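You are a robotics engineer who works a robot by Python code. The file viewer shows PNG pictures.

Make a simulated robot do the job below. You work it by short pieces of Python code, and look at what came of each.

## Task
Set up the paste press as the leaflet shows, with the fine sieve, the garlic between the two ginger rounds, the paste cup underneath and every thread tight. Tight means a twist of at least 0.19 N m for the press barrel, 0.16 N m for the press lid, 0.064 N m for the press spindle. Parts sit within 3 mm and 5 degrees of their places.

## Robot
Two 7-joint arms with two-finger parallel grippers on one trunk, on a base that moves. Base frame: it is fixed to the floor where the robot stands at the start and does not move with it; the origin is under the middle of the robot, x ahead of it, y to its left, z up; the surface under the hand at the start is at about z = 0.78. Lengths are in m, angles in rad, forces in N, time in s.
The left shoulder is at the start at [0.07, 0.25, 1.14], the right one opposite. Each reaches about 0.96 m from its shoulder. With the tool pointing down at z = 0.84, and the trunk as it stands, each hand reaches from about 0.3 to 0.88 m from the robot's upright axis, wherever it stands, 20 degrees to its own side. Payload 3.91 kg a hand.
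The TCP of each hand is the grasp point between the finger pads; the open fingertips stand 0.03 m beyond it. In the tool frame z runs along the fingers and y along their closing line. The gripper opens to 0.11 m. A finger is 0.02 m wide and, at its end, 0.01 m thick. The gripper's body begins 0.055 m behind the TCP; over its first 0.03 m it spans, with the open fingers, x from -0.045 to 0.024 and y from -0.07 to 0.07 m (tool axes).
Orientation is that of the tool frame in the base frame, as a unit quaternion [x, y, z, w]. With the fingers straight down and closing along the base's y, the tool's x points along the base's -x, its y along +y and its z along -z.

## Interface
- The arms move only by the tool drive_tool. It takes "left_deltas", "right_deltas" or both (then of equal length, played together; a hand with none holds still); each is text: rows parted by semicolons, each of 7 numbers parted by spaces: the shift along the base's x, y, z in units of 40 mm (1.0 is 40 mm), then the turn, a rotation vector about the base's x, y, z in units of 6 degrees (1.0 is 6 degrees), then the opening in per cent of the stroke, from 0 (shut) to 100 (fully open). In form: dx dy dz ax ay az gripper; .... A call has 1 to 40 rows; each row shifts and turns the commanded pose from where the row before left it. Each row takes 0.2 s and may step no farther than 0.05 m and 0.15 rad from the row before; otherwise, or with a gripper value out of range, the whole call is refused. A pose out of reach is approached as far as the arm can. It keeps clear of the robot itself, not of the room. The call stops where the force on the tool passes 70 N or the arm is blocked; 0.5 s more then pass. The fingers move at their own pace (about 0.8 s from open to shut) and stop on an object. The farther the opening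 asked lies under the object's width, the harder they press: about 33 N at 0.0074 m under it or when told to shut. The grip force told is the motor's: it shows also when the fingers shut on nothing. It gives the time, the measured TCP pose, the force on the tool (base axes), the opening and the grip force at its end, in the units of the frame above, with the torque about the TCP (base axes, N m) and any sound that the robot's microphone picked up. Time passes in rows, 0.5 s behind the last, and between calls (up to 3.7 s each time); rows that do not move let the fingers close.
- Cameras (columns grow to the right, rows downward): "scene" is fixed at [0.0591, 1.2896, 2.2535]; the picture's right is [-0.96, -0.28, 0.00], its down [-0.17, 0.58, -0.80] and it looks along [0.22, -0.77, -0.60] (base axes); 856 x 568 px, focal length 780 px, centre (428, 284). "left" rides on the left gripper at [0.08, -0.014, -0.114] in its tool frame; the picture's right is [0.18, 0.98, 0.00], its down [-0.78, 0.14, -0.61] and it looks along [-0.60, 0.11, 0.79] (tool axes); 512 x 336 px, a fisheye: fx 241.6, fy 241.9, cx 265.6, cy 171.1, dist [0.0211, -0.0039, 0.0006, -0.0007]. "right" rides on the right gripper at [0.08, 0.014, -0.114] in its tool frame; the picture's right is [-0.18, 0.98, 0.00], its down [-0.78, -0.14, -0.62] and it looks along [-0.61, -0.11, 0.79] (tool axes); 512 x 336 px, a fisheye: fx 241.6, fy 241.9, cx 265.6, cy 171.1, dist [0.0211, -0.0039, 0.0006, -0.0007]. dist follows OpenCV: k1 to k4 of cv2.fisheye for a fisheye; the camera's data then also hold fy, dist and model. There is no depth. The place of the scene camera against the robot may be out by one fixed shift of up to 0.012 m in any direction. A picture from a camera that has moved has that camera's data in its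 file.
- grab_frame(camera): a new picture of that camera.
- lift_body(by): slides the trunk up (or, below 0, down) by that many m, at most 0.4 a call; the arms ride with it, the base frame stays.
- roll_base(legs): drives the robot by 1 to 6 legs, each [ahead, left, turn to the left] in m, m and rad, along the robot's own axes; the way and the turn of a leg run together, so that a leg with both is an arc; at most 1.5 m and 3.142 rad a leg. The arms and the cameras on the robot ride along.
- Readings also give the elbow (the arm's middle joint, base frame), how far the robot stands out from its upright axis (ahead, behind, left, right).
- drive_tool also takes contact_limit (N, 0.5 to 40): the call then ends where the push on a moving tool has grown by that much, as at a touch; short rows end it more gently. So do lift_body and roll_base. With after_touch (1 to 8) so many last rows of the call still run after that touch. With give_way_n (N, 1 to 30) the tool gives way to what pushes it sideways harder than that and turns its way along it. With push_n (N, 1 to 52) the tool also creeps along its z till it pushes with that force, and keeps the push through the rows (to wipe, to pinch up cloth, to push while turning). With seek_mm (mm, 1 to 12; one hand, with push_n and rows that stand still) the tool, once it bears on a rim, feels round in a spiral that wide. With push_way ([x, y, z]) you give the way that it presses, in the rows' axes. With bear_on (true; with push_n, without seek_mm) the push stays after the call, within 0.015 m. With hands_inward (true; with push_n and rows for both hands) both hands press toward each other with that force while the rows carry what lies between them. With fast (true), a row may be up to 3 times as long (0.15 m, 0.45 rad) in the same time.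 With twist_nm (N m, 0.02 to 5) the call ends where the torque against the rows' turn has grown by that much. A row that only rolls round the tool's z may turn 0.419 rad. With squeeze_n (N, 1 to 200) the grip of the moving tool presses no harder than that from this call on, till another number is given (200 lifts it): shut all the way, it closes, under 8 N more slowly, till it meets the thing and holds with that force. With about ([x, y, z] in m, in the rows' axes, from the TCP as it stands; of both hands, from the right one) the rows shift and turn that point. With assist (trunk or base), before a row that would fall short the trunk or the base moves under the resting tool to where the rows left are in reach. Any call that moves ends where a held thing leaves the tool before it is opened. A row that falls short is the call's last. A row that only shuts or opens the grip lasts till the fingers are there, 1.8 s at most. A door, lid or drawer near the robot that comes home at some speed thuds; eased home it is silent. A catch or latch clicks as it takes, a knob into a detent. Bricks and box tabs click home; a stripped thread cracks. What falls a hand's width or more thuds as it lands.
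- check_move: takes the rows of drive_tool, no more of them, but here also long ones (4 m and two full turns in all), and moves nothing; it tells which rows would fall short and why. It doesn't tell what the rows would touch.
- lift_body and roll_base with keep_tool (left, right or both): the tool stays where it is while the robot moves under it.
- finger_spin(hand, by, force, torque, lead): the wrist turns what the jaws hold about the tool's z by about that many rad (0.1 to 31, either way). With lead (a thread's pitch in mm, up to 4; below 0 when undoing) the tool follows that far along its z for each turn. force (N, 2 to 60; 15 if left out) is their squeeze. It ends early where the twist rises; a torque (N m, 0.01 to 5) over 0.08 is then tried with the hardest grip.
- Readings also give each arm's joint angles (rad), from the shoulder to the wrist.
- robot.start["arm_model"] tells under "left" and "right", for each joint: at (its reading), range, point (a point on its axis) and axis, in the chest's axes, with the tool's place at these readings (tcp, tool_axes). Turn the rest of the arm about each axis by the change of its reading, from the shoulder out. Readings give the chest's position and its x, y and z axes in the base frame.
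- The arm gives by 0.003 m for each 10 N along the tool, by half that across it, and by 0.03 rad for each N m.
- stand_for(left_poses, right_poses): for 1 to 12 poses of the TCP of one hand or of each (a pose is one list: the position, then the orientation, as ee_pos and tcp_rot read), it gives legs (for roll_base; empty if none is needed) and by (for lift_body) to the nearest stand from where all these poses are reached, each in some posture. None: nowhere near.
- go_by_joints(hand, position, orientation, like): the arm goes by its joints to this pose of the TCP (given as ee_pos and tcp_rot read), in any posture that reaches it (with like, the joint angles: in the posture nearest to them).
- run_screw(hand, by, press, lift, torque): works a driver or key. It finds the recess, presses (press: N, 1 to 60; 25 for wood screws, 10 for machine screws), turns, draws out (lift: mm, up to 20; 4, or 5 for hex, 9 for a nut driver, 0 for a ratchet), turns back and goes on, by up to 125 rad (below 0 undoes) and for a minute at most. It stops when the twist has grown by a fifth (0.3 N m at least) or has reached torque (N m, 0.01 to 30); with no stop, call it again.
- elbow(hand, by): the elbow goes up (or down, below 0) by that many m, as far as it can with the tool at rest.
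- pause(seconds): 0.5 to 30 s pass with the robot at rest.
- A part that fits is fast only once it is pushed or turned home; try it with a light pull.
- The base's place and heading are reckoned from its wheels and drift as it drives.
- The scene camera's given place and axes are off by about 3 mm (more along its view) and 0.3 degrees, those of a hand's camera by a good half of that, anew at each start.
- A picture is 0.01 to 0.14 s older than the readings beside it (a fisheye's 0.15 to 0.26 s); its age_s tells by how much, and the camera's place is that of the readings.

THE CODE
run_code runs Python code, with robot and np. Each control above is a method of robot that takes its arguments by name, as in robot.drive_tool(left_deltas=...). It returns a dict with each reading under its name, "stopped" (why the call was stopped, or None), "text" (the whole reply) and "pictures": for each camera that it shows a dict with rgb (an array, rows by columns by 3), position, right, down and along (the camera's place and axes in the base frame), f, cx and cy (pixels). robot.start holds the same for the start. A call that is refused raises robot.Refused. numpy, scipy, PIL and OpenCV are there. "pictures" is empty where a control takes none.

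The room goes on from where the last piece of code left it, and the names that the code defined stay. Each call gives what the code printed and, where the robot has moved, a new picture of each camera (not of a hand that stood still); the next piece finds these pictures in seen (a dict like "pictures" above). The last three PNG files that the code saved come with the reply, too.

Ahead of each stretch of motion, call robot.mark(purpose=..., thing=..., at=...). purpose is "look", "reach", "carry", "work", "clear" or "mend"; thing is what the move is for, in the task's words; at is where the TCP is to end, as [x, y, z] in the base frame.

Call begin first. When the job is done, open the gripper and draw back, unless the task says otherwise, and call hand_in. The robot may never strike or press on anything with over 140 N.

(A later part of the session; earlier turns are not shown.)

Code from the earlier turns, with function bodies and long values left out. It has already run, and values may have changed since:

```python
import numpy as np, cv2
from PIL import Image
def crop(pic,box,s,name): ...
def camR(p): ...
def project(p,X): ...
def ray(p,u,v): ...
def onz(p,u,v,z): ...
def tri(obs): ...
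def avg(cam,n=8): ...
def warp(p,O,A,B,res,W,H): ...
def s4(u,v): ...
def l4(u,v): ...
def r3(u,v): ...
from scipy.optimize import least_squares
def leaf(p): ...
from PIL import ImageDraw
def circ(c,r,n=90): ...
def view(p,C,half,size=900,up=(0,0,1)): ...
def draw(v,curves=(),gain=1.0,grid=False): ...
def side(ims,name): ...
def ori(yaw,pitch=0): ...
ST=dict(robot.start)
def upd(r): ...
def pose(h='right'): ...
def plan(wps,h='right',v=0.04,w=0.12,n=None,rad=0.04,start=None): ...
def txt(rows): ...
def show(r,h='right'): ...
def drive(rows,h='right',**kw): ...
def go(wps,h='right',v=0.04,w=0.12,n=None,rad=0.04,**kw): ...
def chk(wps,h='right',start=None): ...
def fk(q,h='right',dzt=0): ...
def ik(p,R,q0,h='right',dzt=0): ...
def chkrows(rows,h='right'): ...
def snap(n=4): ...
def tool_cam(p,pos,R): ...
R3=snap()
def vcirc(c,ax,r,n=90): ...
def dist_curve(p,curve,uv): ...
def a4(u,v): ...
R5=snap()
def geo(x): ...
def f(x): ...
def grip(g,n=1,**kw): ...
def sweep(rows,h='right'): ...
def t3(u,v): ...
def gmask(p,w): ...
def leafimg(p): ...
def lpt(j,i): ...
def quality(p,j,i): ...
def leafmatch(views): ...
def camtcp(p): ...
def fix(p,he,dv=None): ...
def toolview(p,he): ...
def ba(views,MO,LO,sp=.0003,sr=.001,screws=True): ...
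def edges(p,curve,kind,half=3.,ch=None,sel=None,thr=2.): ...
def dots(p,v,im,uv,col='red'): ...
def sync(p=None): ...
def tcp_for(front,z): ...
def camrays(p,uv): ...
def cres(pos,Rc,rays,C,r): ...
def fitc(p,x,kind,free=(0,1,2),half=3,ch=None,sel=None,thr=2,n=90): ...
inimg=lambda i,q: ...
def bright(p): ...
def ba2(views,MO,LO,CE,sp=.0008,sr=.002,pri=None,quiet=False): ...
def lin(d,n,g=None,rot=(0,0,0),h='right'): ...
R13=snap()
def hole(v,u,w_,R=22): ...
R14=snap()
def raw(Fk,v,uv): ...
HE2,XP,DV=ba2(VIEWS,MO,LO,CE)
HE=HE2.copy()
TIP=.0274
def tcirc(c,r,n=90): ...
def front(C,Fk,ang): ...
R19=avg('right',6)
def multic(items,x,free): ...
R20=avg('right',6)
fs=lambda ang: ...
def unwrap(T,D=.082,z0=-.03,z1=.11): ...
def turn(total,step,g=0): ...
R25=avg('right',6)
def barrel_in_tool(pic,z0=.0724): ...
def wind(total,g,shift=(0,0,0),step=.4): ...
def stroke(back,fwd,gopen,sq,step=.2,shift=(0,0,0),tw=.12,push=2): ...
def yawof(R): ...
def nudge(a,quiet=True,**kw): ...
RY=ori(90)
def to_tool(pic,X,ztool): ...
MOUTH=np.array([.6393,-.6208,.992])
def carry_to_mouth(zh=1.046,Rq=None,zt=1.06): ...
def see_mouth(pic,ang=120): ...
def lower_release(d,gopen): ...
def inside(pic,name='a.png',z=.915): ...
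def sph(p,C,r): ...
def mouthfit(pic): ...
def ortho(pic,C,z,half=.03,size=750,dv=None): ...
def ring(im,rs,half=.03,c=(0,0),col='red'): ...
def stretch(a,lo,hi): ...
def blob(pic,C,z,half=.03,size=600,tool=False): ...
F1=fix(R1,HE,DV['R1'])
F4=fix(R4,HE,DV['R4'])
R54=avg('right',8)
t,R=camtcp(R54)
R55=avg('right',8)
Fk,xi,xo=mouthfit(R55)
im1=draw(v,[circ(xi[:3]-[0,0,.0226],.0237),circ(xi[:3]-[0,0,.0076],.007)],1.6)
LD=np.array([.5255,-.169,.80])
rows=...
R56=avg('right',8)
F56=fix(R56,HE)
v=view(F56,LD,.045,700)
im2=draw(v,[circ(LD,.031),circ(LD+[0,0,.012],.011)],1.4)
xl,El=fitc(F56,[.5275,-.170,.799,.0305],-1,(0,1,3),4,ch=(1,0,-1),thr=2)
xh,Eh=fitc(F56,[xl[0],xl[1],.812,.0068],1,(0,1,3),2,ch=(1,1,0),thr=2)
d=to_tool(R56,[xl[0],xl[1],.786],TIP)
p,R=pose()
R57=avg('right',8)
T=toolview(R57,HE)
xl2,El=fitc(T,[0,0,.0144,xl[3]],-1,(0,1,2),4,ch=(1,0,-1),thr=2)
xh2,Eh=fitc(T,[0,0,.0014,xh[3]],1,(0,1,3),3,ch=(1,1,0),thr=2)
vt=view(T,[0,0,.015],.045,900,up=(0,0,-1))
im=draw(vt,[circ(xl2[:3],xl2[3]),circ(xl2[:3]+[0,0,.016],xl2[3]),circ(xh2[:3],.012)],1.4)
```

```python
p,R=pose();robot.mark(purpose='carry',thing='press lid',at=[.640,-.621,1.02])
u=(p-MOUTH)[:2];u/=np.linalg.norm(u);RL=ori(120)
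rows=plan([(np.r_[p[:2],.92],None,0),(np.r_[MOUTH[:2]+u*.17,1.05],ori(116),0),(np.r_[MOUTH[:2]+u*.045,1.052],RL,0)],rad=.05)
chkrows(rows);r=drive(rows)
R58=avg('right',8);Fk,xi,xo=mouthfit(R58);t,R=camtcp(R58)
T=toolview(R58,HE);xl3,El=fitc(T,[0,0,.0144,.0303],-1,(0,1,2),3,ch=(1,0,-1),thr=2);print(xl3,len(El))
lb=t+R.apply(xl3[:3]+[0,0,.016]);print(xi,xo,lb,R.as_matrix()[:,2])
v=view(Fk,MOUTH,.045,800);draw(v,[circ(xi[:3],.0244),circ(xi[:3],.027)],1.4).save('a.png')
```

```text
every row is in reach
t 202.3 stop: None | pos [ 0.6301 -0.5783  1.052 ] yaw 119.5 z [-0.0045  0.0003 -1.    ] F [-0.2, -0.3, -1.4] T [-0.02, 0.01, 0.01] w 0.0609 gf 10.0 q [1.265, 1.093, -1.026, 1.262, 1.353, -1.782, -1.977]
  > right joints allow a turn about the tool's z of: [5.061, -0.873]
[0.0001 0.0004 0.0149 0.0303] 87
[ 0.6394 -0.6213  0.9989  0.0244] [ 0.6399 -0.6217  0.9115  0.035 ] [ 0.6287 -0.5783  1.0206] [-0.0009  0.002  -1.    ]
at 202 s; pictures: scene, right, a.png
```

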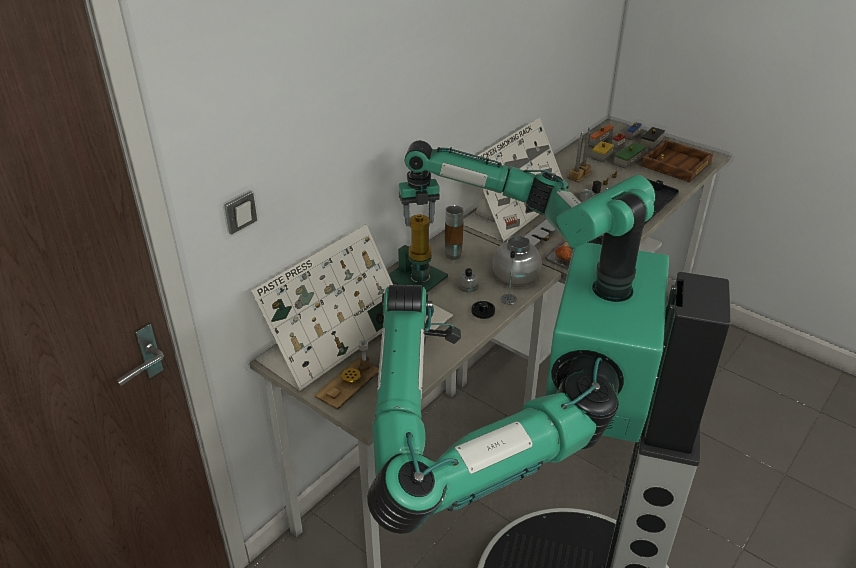

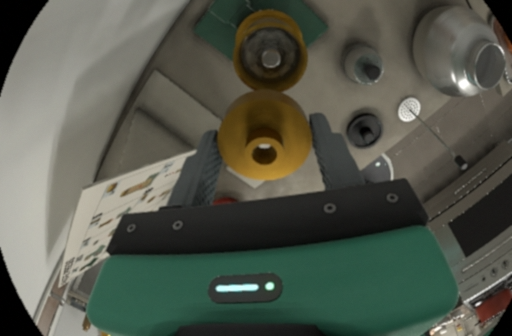

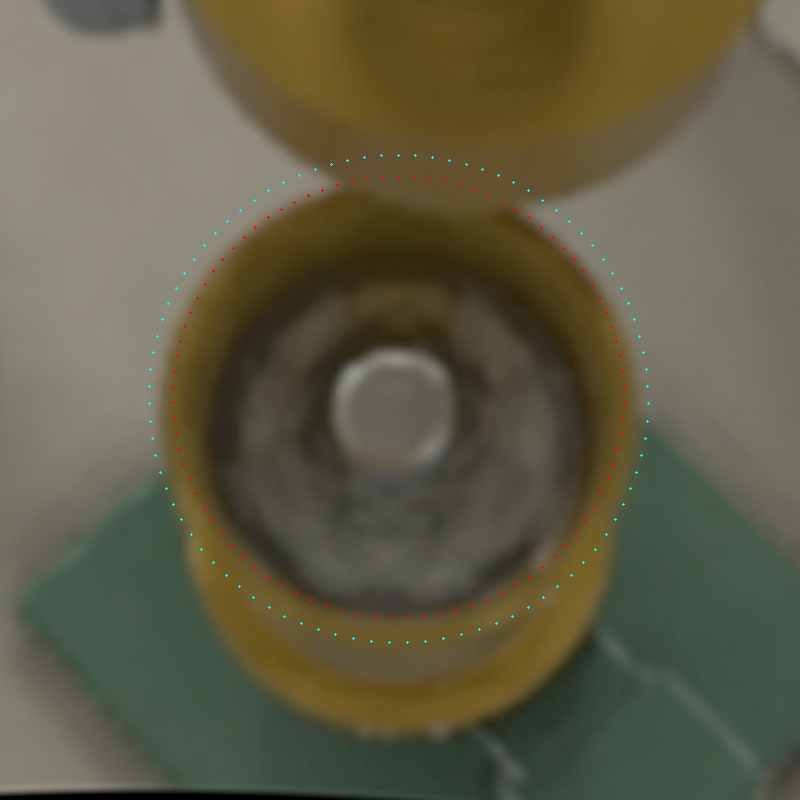

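```python
c0=onz(v,400,411,.992)
xm_,E=fitc(Fk,[*c0,.027],-1,(0,1,3),1.5,ch=(1,0,-1),thr=2);print(c0,xm_,len(E))
d=np.r_[xm_[:2]-lb[:2],0];print(d)
p,R=pose()
r=drive(plan([(p+d+[0,0,-.006],None,0),(p+d+[0,0,-.02],None,0)],v=.014,rad=.01))
R59=avg('right',8);Fk=fix(R59,HE);t,R=camtcp(R59);lb=t+R.apply(xl3[:3]+[0,0,.016])
xo,Eo=fitc(Fk,[*MOUTH[:2],.9046,.035],-1,(0,1),3,ch=(1,0,-1),sel=front(MOUTH,Fk,75),thr=2);print(xo,len(Eo),lb)
v=view(Fk,MOUTH-[0,0,.02],.05,900);im=draw(v,[circ([*lb[:2],.992],.027),circ([*lb[:2],.9046],.035),circ([*lb[:2],.9046],.027)],1.5);im.save('a.png')
```

```text
[ 0.6398 -0.622   0.992 ] [ 0.6395 -0.6217  0.992   0.0267] 64
[ 0.0109 -0.0433  0.    ]
t 204.6 stop: None | pos [ 0.6398 -0.6209  1.0324] yaw 120.2 z [-0.0035  0.002  -1.    ] F [-0.1, 0.1, -1.6] T [0.0, 0.01, 0.0] w 0.0609 gf 9.7 q [1.26, 1.066, -1.028, 1.105, 1.316, -1.74, -2.119]
  > right joints allow a turn about the tool's z of: [5.236, -0.873]
[ 0.6407 -0.6202  0.9046  0.035 ] 37 [ 0.6402 -0.6205  1.0005]
at 205 s; pictures: scene, right, a.png
```

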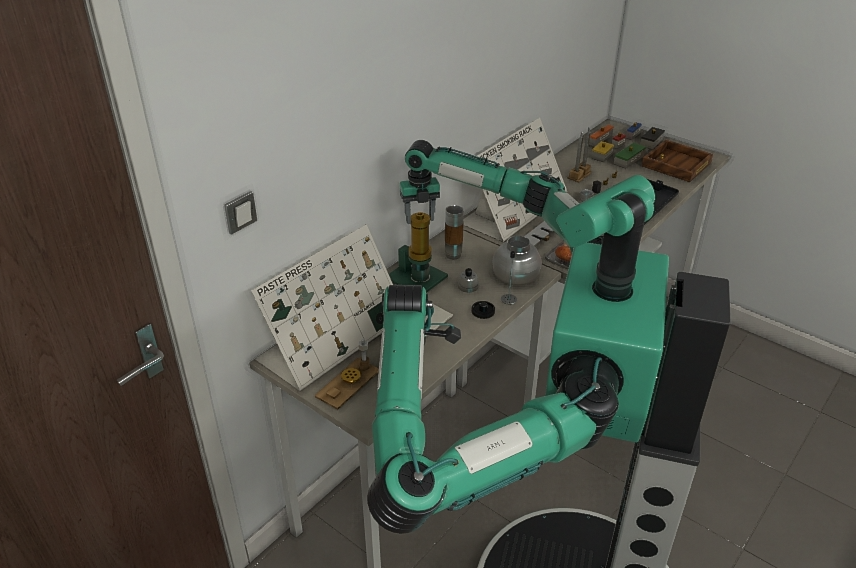

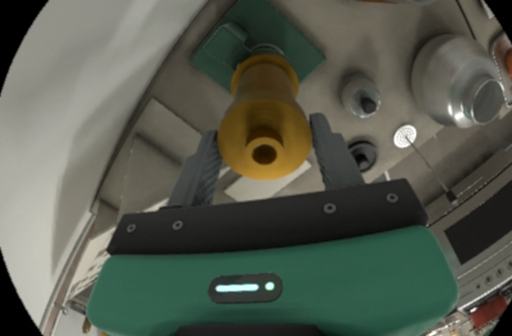

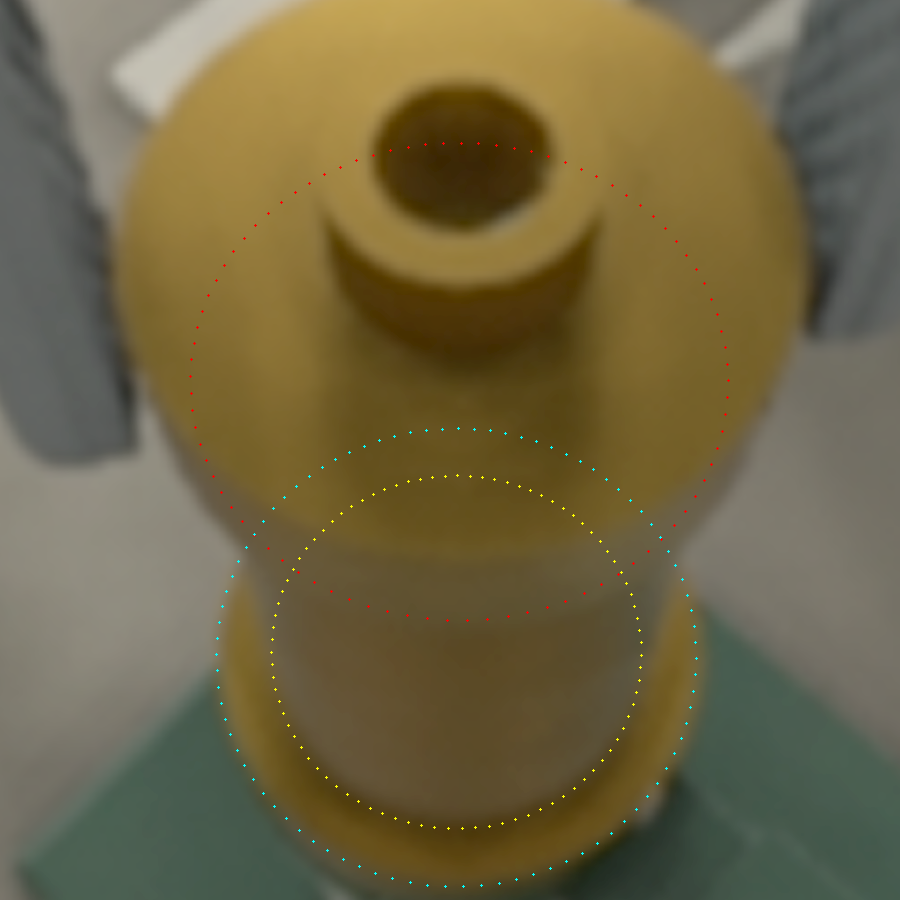

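```python
r=drive(np.r_[lin([.0004,.0003,-.004],1),lin([0,0,-.02],16)],contact_limit=6)
R60=avg('right',6);t,R=camtcp(R60);T=toolview(R60,HE);xl4,El=fitc(T,[0,0,.0144,.0303],-1,(0,1,2),3,ch=(1,0,-1),thr=2);print(xl4,len(El),t+R.apply(xl4[:3]+[0,0,.016]))
```

```text
t 206.9 stop: stopped in row 9 (right hand): the force on the tool changed by as much as was asked; the commanded pose now lies on the row's line, as far along as the tool got | pos [ 0.6394 -0.6202  1.0208] yaw 120.0 z [-0.0099 -0.0012 -0.9999] F [-0.1, 0.3, -2.2] T [-0.01, -0.01, -0.01] w 0.0608 gf 10.1 q [1.243, 1.066, -1.03, 1.107, 1.314, -1.724, -2.115]
  > right joints allow a turn about the tool's z of: [5.236, -0.873]
  > stopped in row 9 (right hand): the force on the tool changed by as much as was asked; the commanded pose now lies on the row's line, as far along as the tool got
[0.0017 0.0004 0.0152 0.0303] 89 [ 0.6394 -0.6225  0.9892]
at 207 s; pictures: scene, right
```

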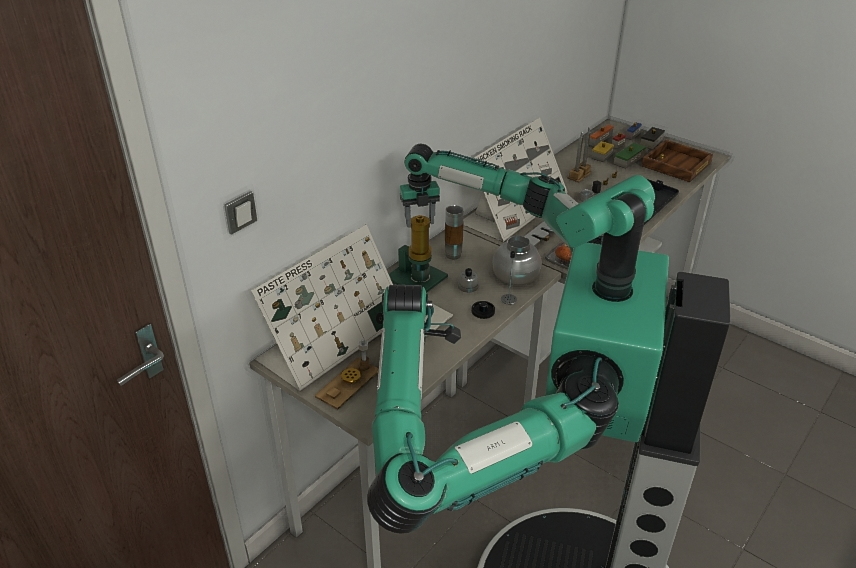

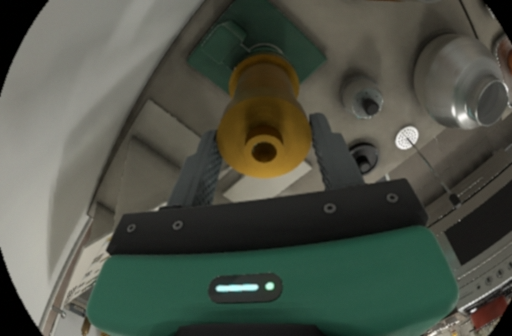

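```python
def lidpose(pic,z0=.015):
    T=toolview(pic,HE);xl,El=fitc(T,[0.001,0,z0,.0303],-1,(0,1,2),3,ch=(1,0,-1),thr=2)
    xh,Eh=fitc(T,[xl[0],xl[1],xl[2]-.0132,.0073],1,(0,1),2.5,ch=(1,1,0),thr=2)
    o=least_squares(lambda y:dist_curve(T,vcirc(y[:3],[y[3],y[4],1],.0303,200),El),[*xl[:3],0,0],loss='cauchy',f_scale=.3)
    t,R=camtcp(pic);a=R.apply([o.x[3],o.x[4],1])
    print('top',xl[:3],'hole',xh[:3],'tilt tool',np.degrees(o.x[3:]),'world',np.degrees(a[:2]),'top world',t+R.apply(xl[:3]));return xl
lidpose(R57);lidpose(R59);lidpose(R60)
S60=avg('scene',4);draw(view(S60,MOUTH,.07,700),[],1.3).save('a.png')
```

```text
top [0.0002 0.0006 0.0146] hole [0.0006 0.0005 0.0014] tilt tool [0.3819 0.524 ] world [-0.6023 -0.4509] top world [ 0.5273 -0.1698  0.7998]
top [0.0001 0.0004 0.015 ] hole [0.0004 0.0005 0.0018] tilt tool [ 0.224  -0.7389] world [0.61   0.3888] top world [ 0.6403 -0.6206  1.0165]
top [0.0017 0.0004 0.0152] hole [0.0019 0.0006 0.002 ] tilt tool [ 0.6344 -0.9125] world [ 0.7334 -0.0867] top world [ 0.6395 -0.6225  1.0052]
at 207 s; pictures: a.png
```

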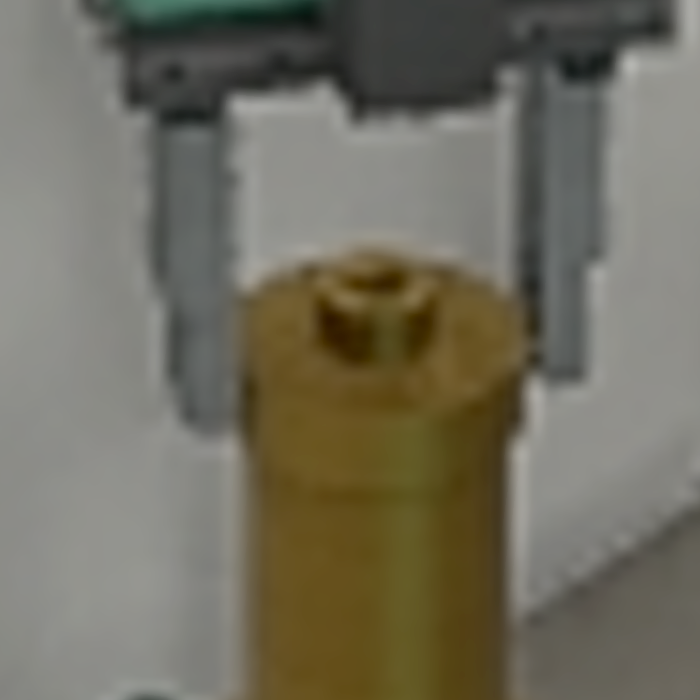

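```python
robot.mark(purpose='work',thing='press lid',at=[.640,-.621,1.012])
r=drive(np.r_[turn(.1,1),turn(4.4,.2),turn(.1,1)],push_n=2,twist_nm=.11)
R61=avg('right',6);lidpose(R61);print(ST['right_elbow'])
```

```text
t 212.2 stop: None | pos [ 0.6408 -0.6203  1.0189] yaw -144.1 z [-0.0076 -0.0025 -1.    ] F [2.9, -4.1, -1.2] T [-0.01, 0.02, 0.0] w 0.0606 gf 9.7 q [1.005, 0.937, -0.525, 1.107, 0.993, -1.897, 2.412]
  > right joints allow a turn about the tool's z of: [0.698, -5.411]
top [0.     0.0003 0.016 ] hole [0.0001 0.0004 0.0028] tilt tool [-0.0913 -0.2107] world [-0.5947 -0.0212] top world [ 0.6395 -0.621   1.0019]
[0.2833, -0.5669, 1.1053]
at 212 s; pictures: scene, right
```

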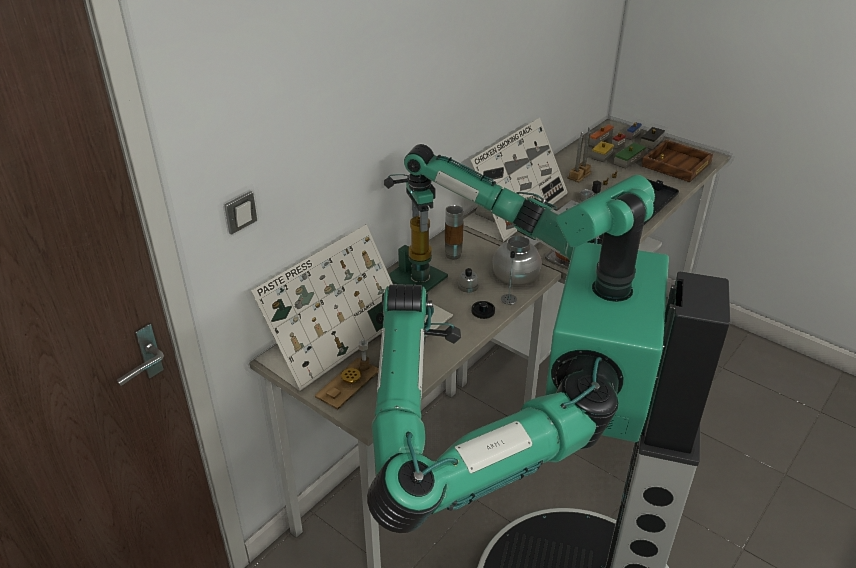

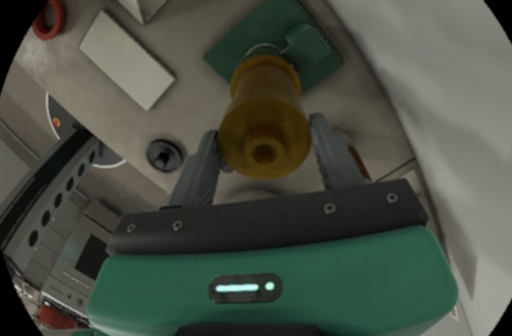

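```python
r=stroke(4.6,4.6,68,10,shift=(.0006,-.0009,-.0005),tw=.11)
R62=avg('right',6);lidpose(R62);print(ST['right_elbow'])
```

```text
t 215.5 stop: None | pos [ 0.6405 -0.6204  1.0187] yaw 119.8 z [-0.0035  0.002  -1.    ] F [-0.3, -0.5, 0.5] T [0.03, -0.02, -0.03] w 0.0745 gf 0.1 q [1.176, 1.044, -0.915, 1.101, 1.255, -1.754, -2.128]
  > right joints allow a turn about the tool's z of: [5.236, -0.873]
t 216.8 stop: None | pos [ 0.6391 -0.6208  1.0192] yaw 119.8 z [-0.0032  0.0065 -1.    ] F [-1.8, -1.8, 2.2] T [0.0, -0.08, 0.01] w 0.061 gf 10.2 q [1.176, 1.044, -0.911, 1.1, 1.257, -1.752, -2.131]
  > right joints allow a turn about the tool's z of: [5.236, -0.873]
t 222.1 stop: None | pos [ 0.64   -0.6209  1.0156] yaw -144.0 z [-0.0076 -0.0025 -1.    ] F [0.1, -3.3, 0.9] T [-0.04, -0.01, 0.05] w 0.061 gf 9.4 q [0.948, 0.86, -0.34, 1.101, 0.834, -1.962, 2.349]
  > right joints allow a turn about the tool's z of: [0.698, -5.411]
top [0.0001 0.0002 0.0162] hole [0.0002 0.0002 0.003 ] tilt tool [ 0.3167 -0.7462] world [-0.5199  0.7189] top world [ 0.6402 -0.6202  0.9986]
[0.2984, -0.5495, 1.0811]
at 222 s; pictures: scene
```

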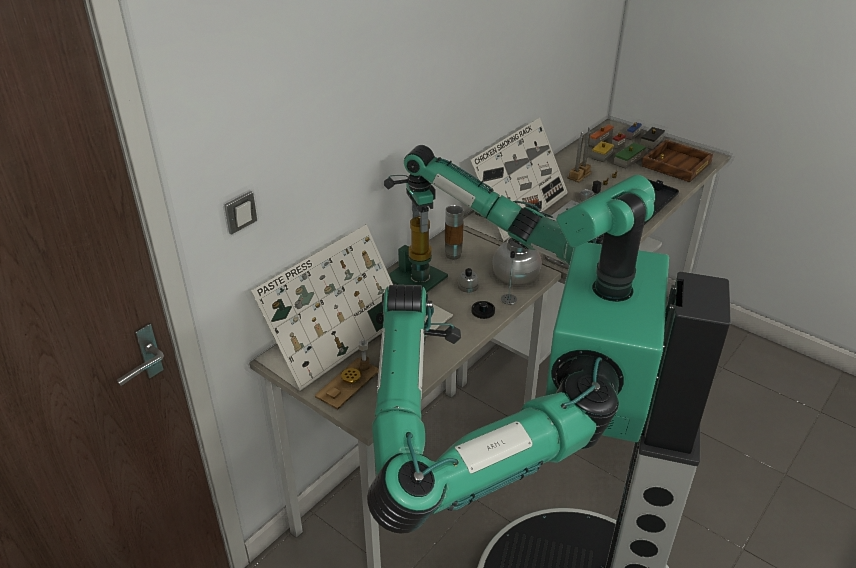

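```python
r=stroke(4.6,4.3,68,10,step=.16,shift=(0,-.0005,-.0005),tw=.11)
R63=avg('right',6);lidpose(R63);print(ST['right_elbow'])
```

```text
t 225.5 stop: None | pos [ 0.6403 -0.621   1.0149] yaw 120.0 z [-0.0022  0.0082 -1.    ] F [0.2, -0.6, 0.0] T [0.01, 0.06, 0.0] w 0.0747 gf 0.1 q [1.126, 1.026, -0.822, 1.101, 1.208, -1.775, -2.143]
  > right joints allow a turn about the tool's z of: [5.236, -0.873]
t 226.8 stop: None | pos [ 0.641  -0.6208  1.0148] yaw 119.7 z [-0.0015  0.0055 -1.    ] F [0.8, -1.4, 0.5] T [0.0, 0.02, 0.02] w 0.0605 gf 9.7 q [1.126, 1.026, -0.822, 1.103, 1.204, -1.777, -2.136]
  > right joints allow a turn about the tool's z of: [5.236, -0.873]
t 232.8 stop: None | pos [ 0.6411 -0.6198  1.0129] yaw -126.5 z [-0.0063 -0.0009 -1.    ] F [0.2, 0.7, 1.2] T [0.02, -0.01, 0.04] w 0.0605 gf 9.6 q [0.922, 0.819, -0.248, 1.1, 0.747, -1.99, 2.009]
  > right joints allow a turn about the tool's z of: [1.047, -5.061]
top [0.0003 0.0004 0.0142] hole [0.0003 0.0002 0.001 ] tilt tool [0.0729 0.1066] world [-0.1557 -0.0697] top world [ 0.6399 -0.6198  0.9965]
[0.3023, -0.5355, 1.068]
at 233 s; pictures: scene, right
```

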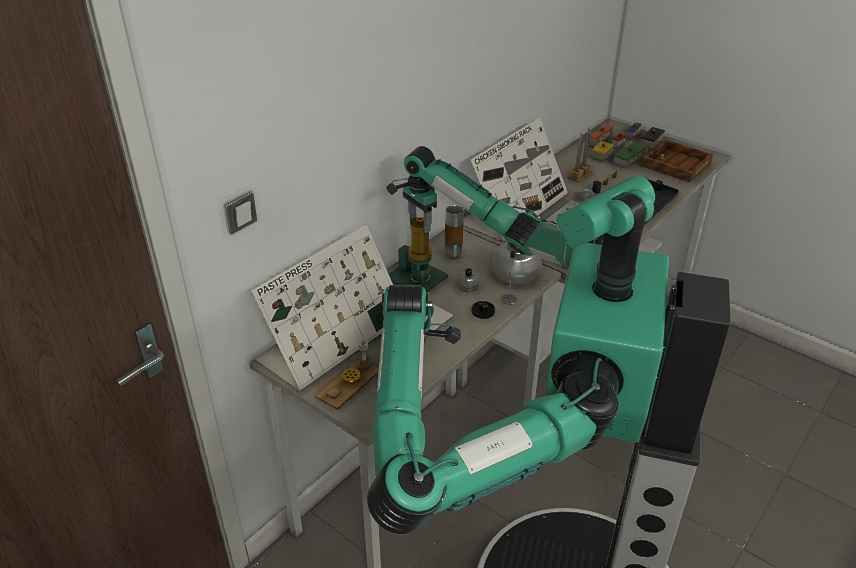

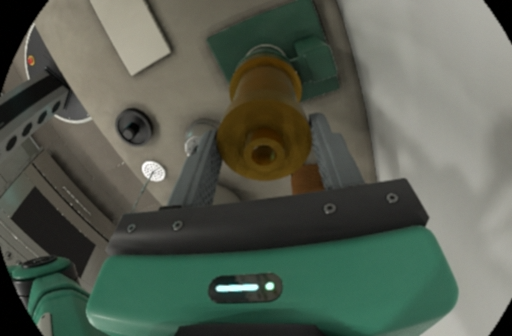

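```python
r=stroke(4.3,3.4,68,10,step=.16,tw=.10)
R64=avg('right',6);lidpose(R64);print(ST['right_elbow'])
```

```text
t 236.1 stop: None | pos [ 0.6411 -0.6201  1.0123] yaw 119.7 z [-0.0059  0.0057 -1.    ] F [-0.6, -0.7, 0.2] T [0.0, -0.04, -0.01] w 0.0744 gf 0.0 q [1.094, 1.009, -0.764, 1.098, 1.168, -1.792, -2.149]
  > right joints allow a turn about the tool's z of: [5.236, -0.873]
t 237.4 stop: None | pos [ 0.6415 -0.6211  1.0119] yaw 119.7 z [ 0.0003  0.0045 -1.    ] F [0.4, -1.3, 1.3] T [0.0, 0.0, -0.03] w 0.0603 gf 9.7 q [1.091, 1.012, -0.763, 1.105, 1.168, -1.791, -2.147]
  > right joints allow a turn about the tool's z of: [5.236, -0.873]
t 242.6 stop: None | pos [ 0.6405 -0.6211  1.0103] yaw -75.2 z [-0.0009 -0.0044 -1.    ] F [1.4, 0.1, 2.3] T [-0.02, -0.03, 0.01] w 0.0603 gf 9.8 q [0.927, 0.852, -0.316, 1.105, 0.815, -1.955, 1.141]
  > right joints allow a turn about the tool's z of: [1.92, -4.189]
top [0.0001 0.0003 0.0136] hole [0.0003 0.0003 0.0004] tilt tool [ 0.2204 -0.2726] world [-0.4216 -0.2003] top world [ 0.6413 -0.6206  0.9953]
[0.2964, -0.5485, 1.0792]
at 243 s; pictures: scene, right
```

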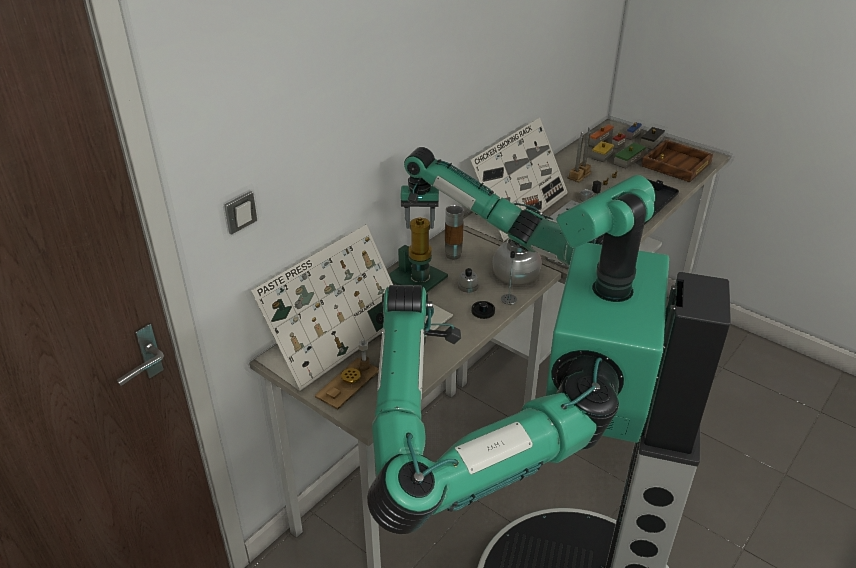

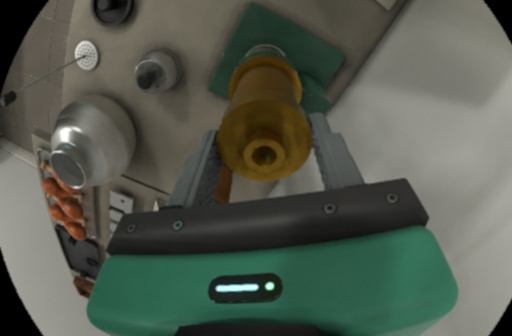

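```python
r=drive(np.r_[turn(.07,1),turn(1.4,.14),turn(.07,1)],push_n=2,twist_nm=.10)
R65=avg('right',6);lidpose(R65);print(ST['right_elbow'])
```

```text
t 245.3 stop: None | pos [ 0.6395 -0.6199  1.009 ] yaw -163.1 z [-0.002  -0.0003 -1.    ] F [0.4, -0.7, 1.9] T [-0.04, -0.02, 0.03] w 0.0603 gf 9.5 q [0.897, 0.74, -0.098, 1.1, 0.586, -2.035, 2.574]
  > right joints allow a turn about the tool's z of: [0.349, -5.76]
top [0.0003 0.0004 0.0133] hole [0.0005 0.0004 0.0001] tilt tool [-0.3513 -0.583 ] world [-0.8043  0.4512] top world [ 0.6401 -0.6206  0.9946]
[0.3154, -0.5164, 1.0515]
at 245 s; pictures: scene, right
```

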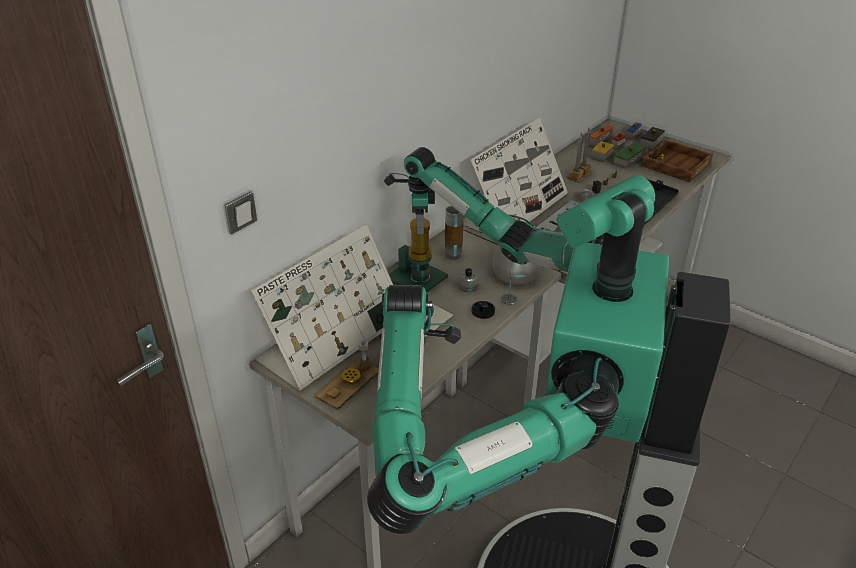

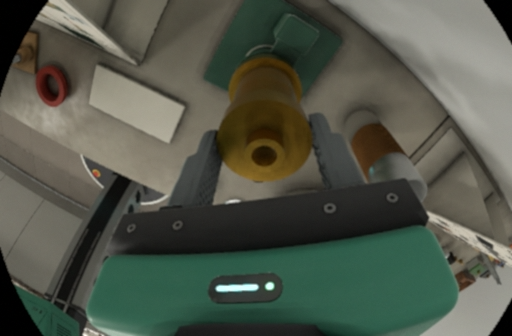

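```python
r=stroke(4.8,2.6,68,10,step=.13,tw=.10)
R66=avg('right',6);lidpose(R66);print(ST['right_elbow'])
```

```text
t 248.8 stop: None | pos [ 0.6399 -0.6203  1.0088] yaw 112.0 z [ 0.0012  0.0089 -1.    ] F [-0.2, 0.6, 0.6] T [0.01, 0.01, 0.03] w 0.0743 gf 0.1 q [1.091, 1.014, -0.766, 1.105, 1.175, -1.787, -2.009]
  > right joints allow a turn about the tool's z of: [5.061, -0.873]
t 250.2 stop: None | pos [ 0.639  -0.6211  1.009 ] yaw 112.0 z [-0.0011  0.0056 -1.    ] F [-0.7, 1.2, 0.7] T [0.02, -0.04, -0.01] w 0.0609 gf 10.5 q [1.093, 1.012, -0.768, 1.1, 1.173, -1.791, -2.012]
  > right joints allow a turn about the tool's z of: [5.061, -0.873]
t 251.5 stop: stopped in row 5 (right hand): the torque grew by the amount asked; the commanded pose is now the measured one | pos [ 0.639  -0.6211  1.0089] yaw 94.2 z [-0.0003  0.0085 -1.    ] F [1.1, 1.1, 1.5] T [0.0, -0.04, -0.18] w 0.0609 gf 9.7 q [1.075, 1.004, -0.731, 1.1, 1.152, -1.799, -1.707]
  > right joints allow a turn about the tool's z of: [4.887, -1.222]
  > stopped in row 5 (right hand): the torque grew by the amount asked; the commanded pose is now the measured one
top [0.0007 0.0004 0.0121] hole [ 0.0008  0.0005 -0.0011] tilt tool [ 0.1105 -0.1827] world [0.1792 0.3221] top world [ 0.6405 -0.6227  0.995 ]
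[0.2733, -0.5803, 1.1239]
at 252 s; pictures: scene, right
```

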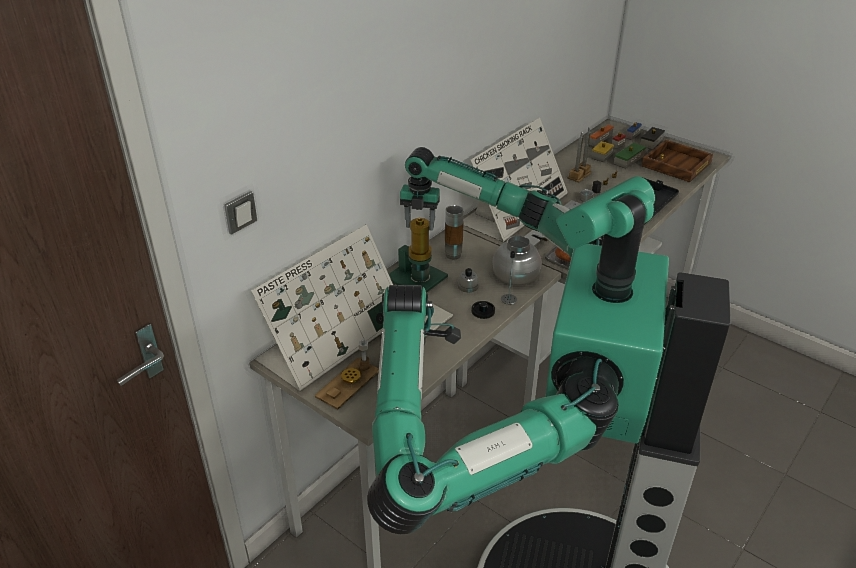

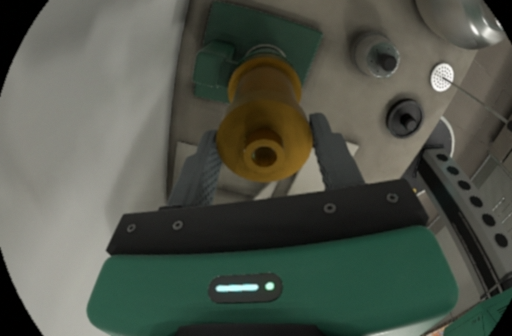

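```python
r=drive(np.r_[turn(.25,.028)],squeeze_n=14,twist_nm=.5)
```

```text
t 254.4 stop: None | pos [ 0.639  -0.6214  1.0088] yaw 80.8 z [ 0.0033  0.0054 -1.    ] F [0.1, 0.7, -0.2] T [-0.01, 0.0, 0.25] w 0.0606 gf 12.5 q [1.063, 0.998, -0.705, 1.103, 1.134, -1.808, -1.475]
  > right joints allow a turn about the tool's z of: [4.538, -1.571]
at 254 s; pictures: scene, right
```

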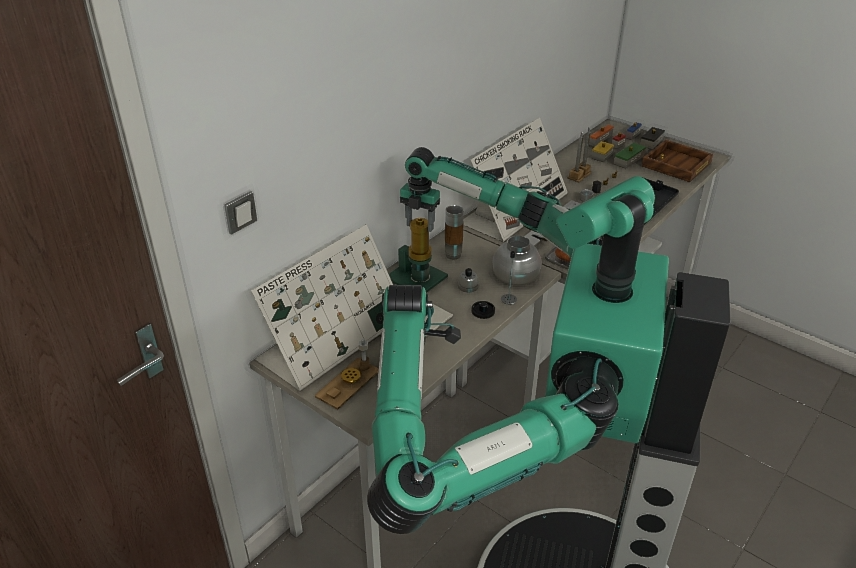

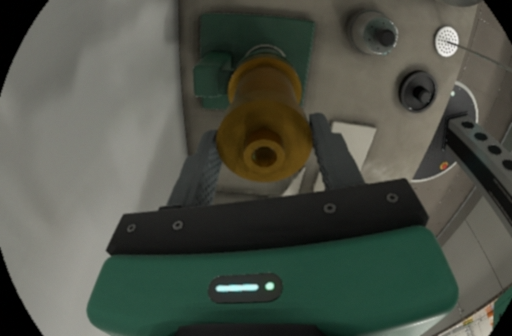

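```python
SP=np.array([.668,-.184,.87])
F13=fix(R13,HE,DV['R13']);F14=fix(R14,HE,DV['R14'])
def elev(pic,C,z0=.775,z1=.90,w=.025,s=.000125):
    d=np.asarray(C)[:2]-pic['position'][:2];d/=np.linalg.norm(d);rt=np.array([d[1],-d[0],0])
    a=warp(pic,np.r_[C[:2],z1]-rt*w,rt,[0,0,-1],s,int(2*w/s),int((z1-z0)/s));im=Image.fromarray((255*(a/255.)**(1/1.3)).astype(np.uint8));dd=ImageDraw.Draw(im)
    for z in np.arange(np.ceil(z0*100)/100,z1,.01): y=(z1-z)/s;dd.line([0,y,25,y],fill='red');dd.text((28,y-5),'%.2f'%z,fill='red')
    dd.line([w/s,0,w/s,12],fill='red');return im
print(tri([(F13,*t3(543,287)),(F4,*t3(1419,375)),(F1,*t3(1438,458))]))
side([elev(q,SP) for q in (F4,F1,fix(R3,HE,DV['R3']),fix(R5,HE,DV['R5']))],'a.png')
side([ring(stretch(ortho(q,SP,.868,half=.02,size=600),0,200),[.0005,.0125],half=.02) for q in (R13,R19,R56)],'b.png')
```

```text
(array([ 0.6705, -0.1819,  0.887 ]), [array([ 1.5, -0.5]), array([-0.6,  0.8]), array([-0.2, -0.2])])
at 254 s; pictures: a.png, b.png
```

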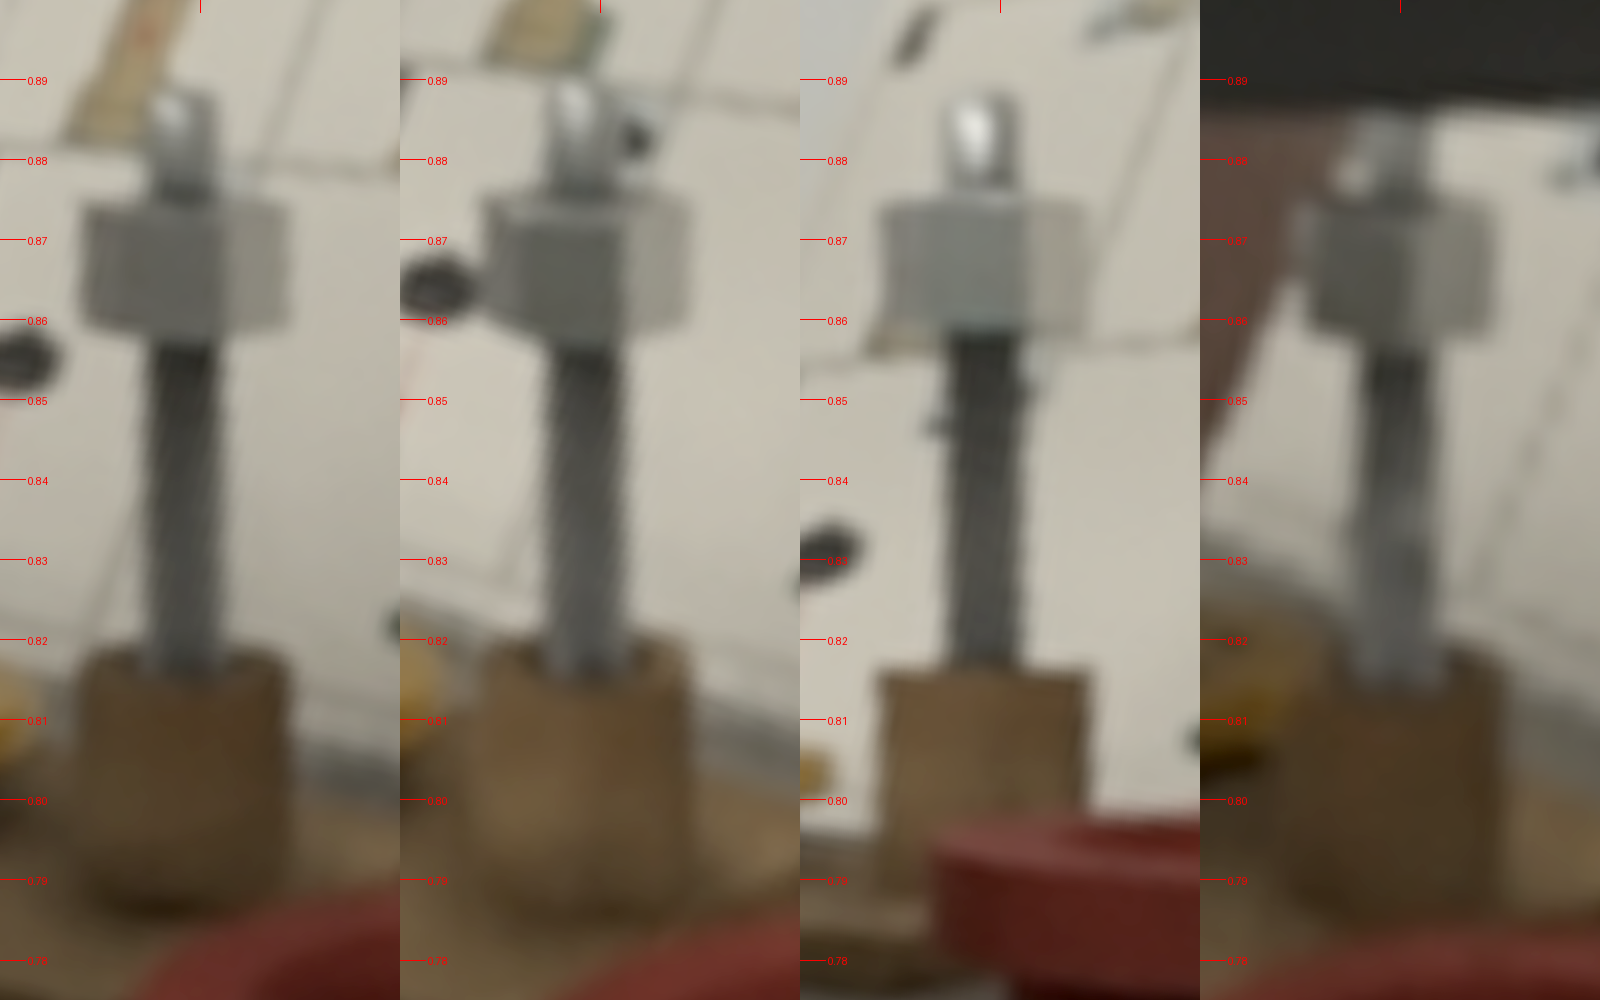

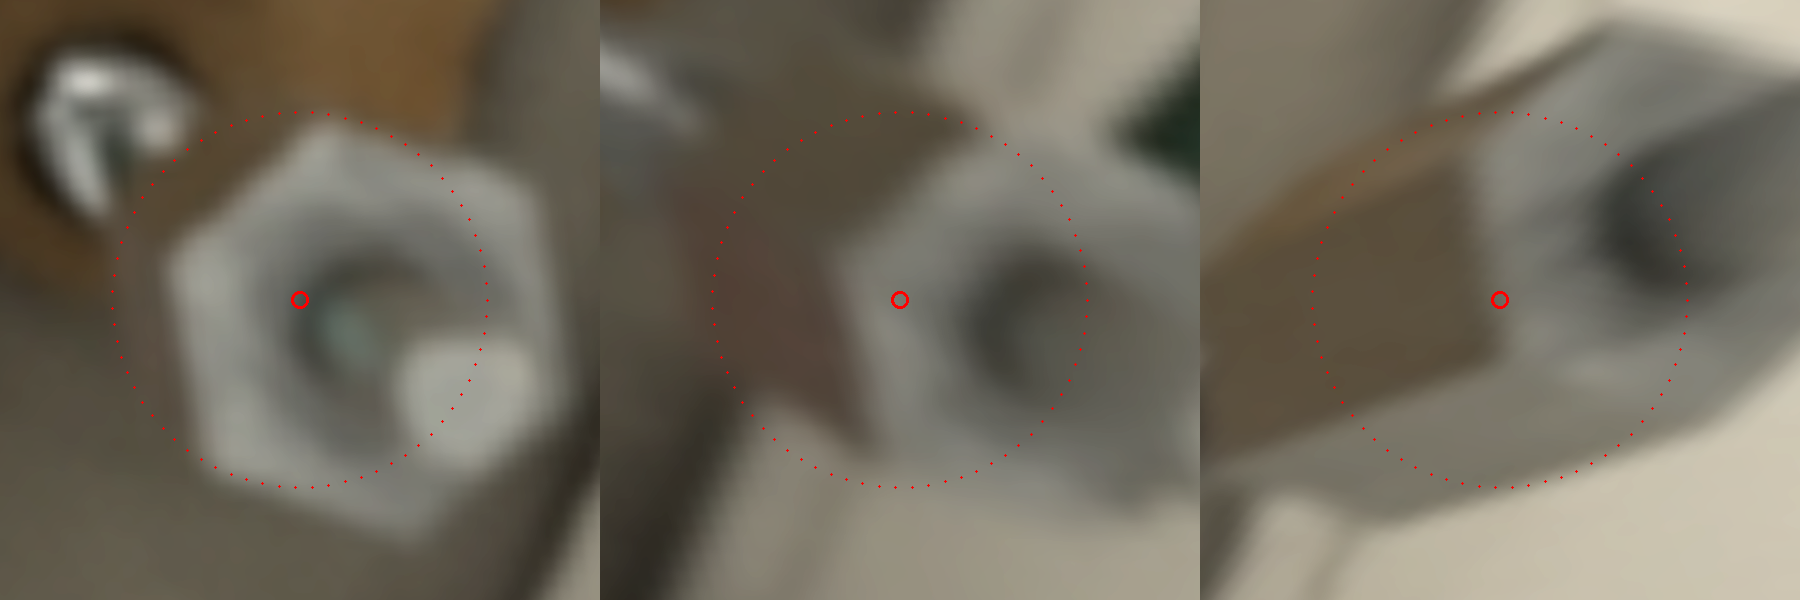

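```python
robot.mark(purpose='clear',thing='press lid',at=[.639,-.621,1.09])
r=grip(70)
r=upd(robot.lift_body(by=.085));show(r)
R67=avg('right',8);F67=fix(R67,HE)
xl,El=fitc(F67,[*MOUTH[:2],.995,.0303],-1,(0,1,2),3,ch=(1,0,-1),thr=2);xh,Eh=fitc(F67,[xl[0],xl[1],xl[2]+.0132,.0073],1,(0,1),2.5,ch=(1,1,0),thr=2);print(xl,len(El),xh,len(Eh),camtcp(R67)[0])
SP=np.array([.670,-.183,.875]);RS=ori(101.2)
robot.mark(purpose='reach',thing='press spindle',at=[.670,-.183,.888])
rows=plan([([.625,-.42,1.06],ori(92),55),([.667,-.195,1.01],RS,42),(SP+[0,0,.062],RS,42)],rad=.05)
chkrows(rows);r=drive(rows)
R68=avg('right',8);F68=fix(R68,HE);print(camtcp(R68)[0],ST['right_elbow'])
side([ring(stretch(ortho(R68,SP,.875,half=.02,size=800),0,200),[.0005,.0139],half=.02),draw(view(F68,SP-[0,0,.025],.05,800),[],1.3)],'a.png')
```

```text
t 254.9 stop: None | pos [ 0.6398 -0.6215  1.0084] yaw 80.2 z [-0.0008  0.0072 -1.    ] F [0.5, -0.6, 0.3] T [0.03, 0.0, -0.01] w 0.0766 gf 0.1 q [1.063, 0.997, -0.705, 1.1, 1.133, -1.808, -1.47]
  > right joints allow a turn about the tool's z of: [4.538, -1.571]
t 256.5 stop: None | pos [ 0.6406 -0.6207  1.0922] yaw 80.2 z [-0.0008  0.0072 -1.    ] F [0.1, -0.2, 0.2] T [0.03, 0.0, 0.04] w 0.0766 gf 0.1 q [1.07, 1.0, -0.719, 1.101, 1.143, -1.805, -1.464]
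[ 0.6405 -0.621   0.9948  0.0303] 90 [ 0.6404 -0.6209  1.008   0.0073] 85 [ 0.6402 -0.6204  1.0922]
every row is in reach
t 260.0 stop: None | pos [ 0.6707 -0.1813  0.9375] yaw 101.1 z [-0.0013 -0.0015 -1.    ] F [-0.1, 0.5, -0.5] T [-0.03, 0.0, -0.04] w 0.0475 gf 0.0 q [0.948, 0.45, -0.993, 1.361, 0.965, -1.684, -1.056]
  > right joints allow a turn about the tool's z of: [4.887, -1.92]
[ 0.6692 -0.1817  0.9373] [0.3752, -0.4093, 1.0961]
at 260 s; pictures: scene, right, left, a.png
```

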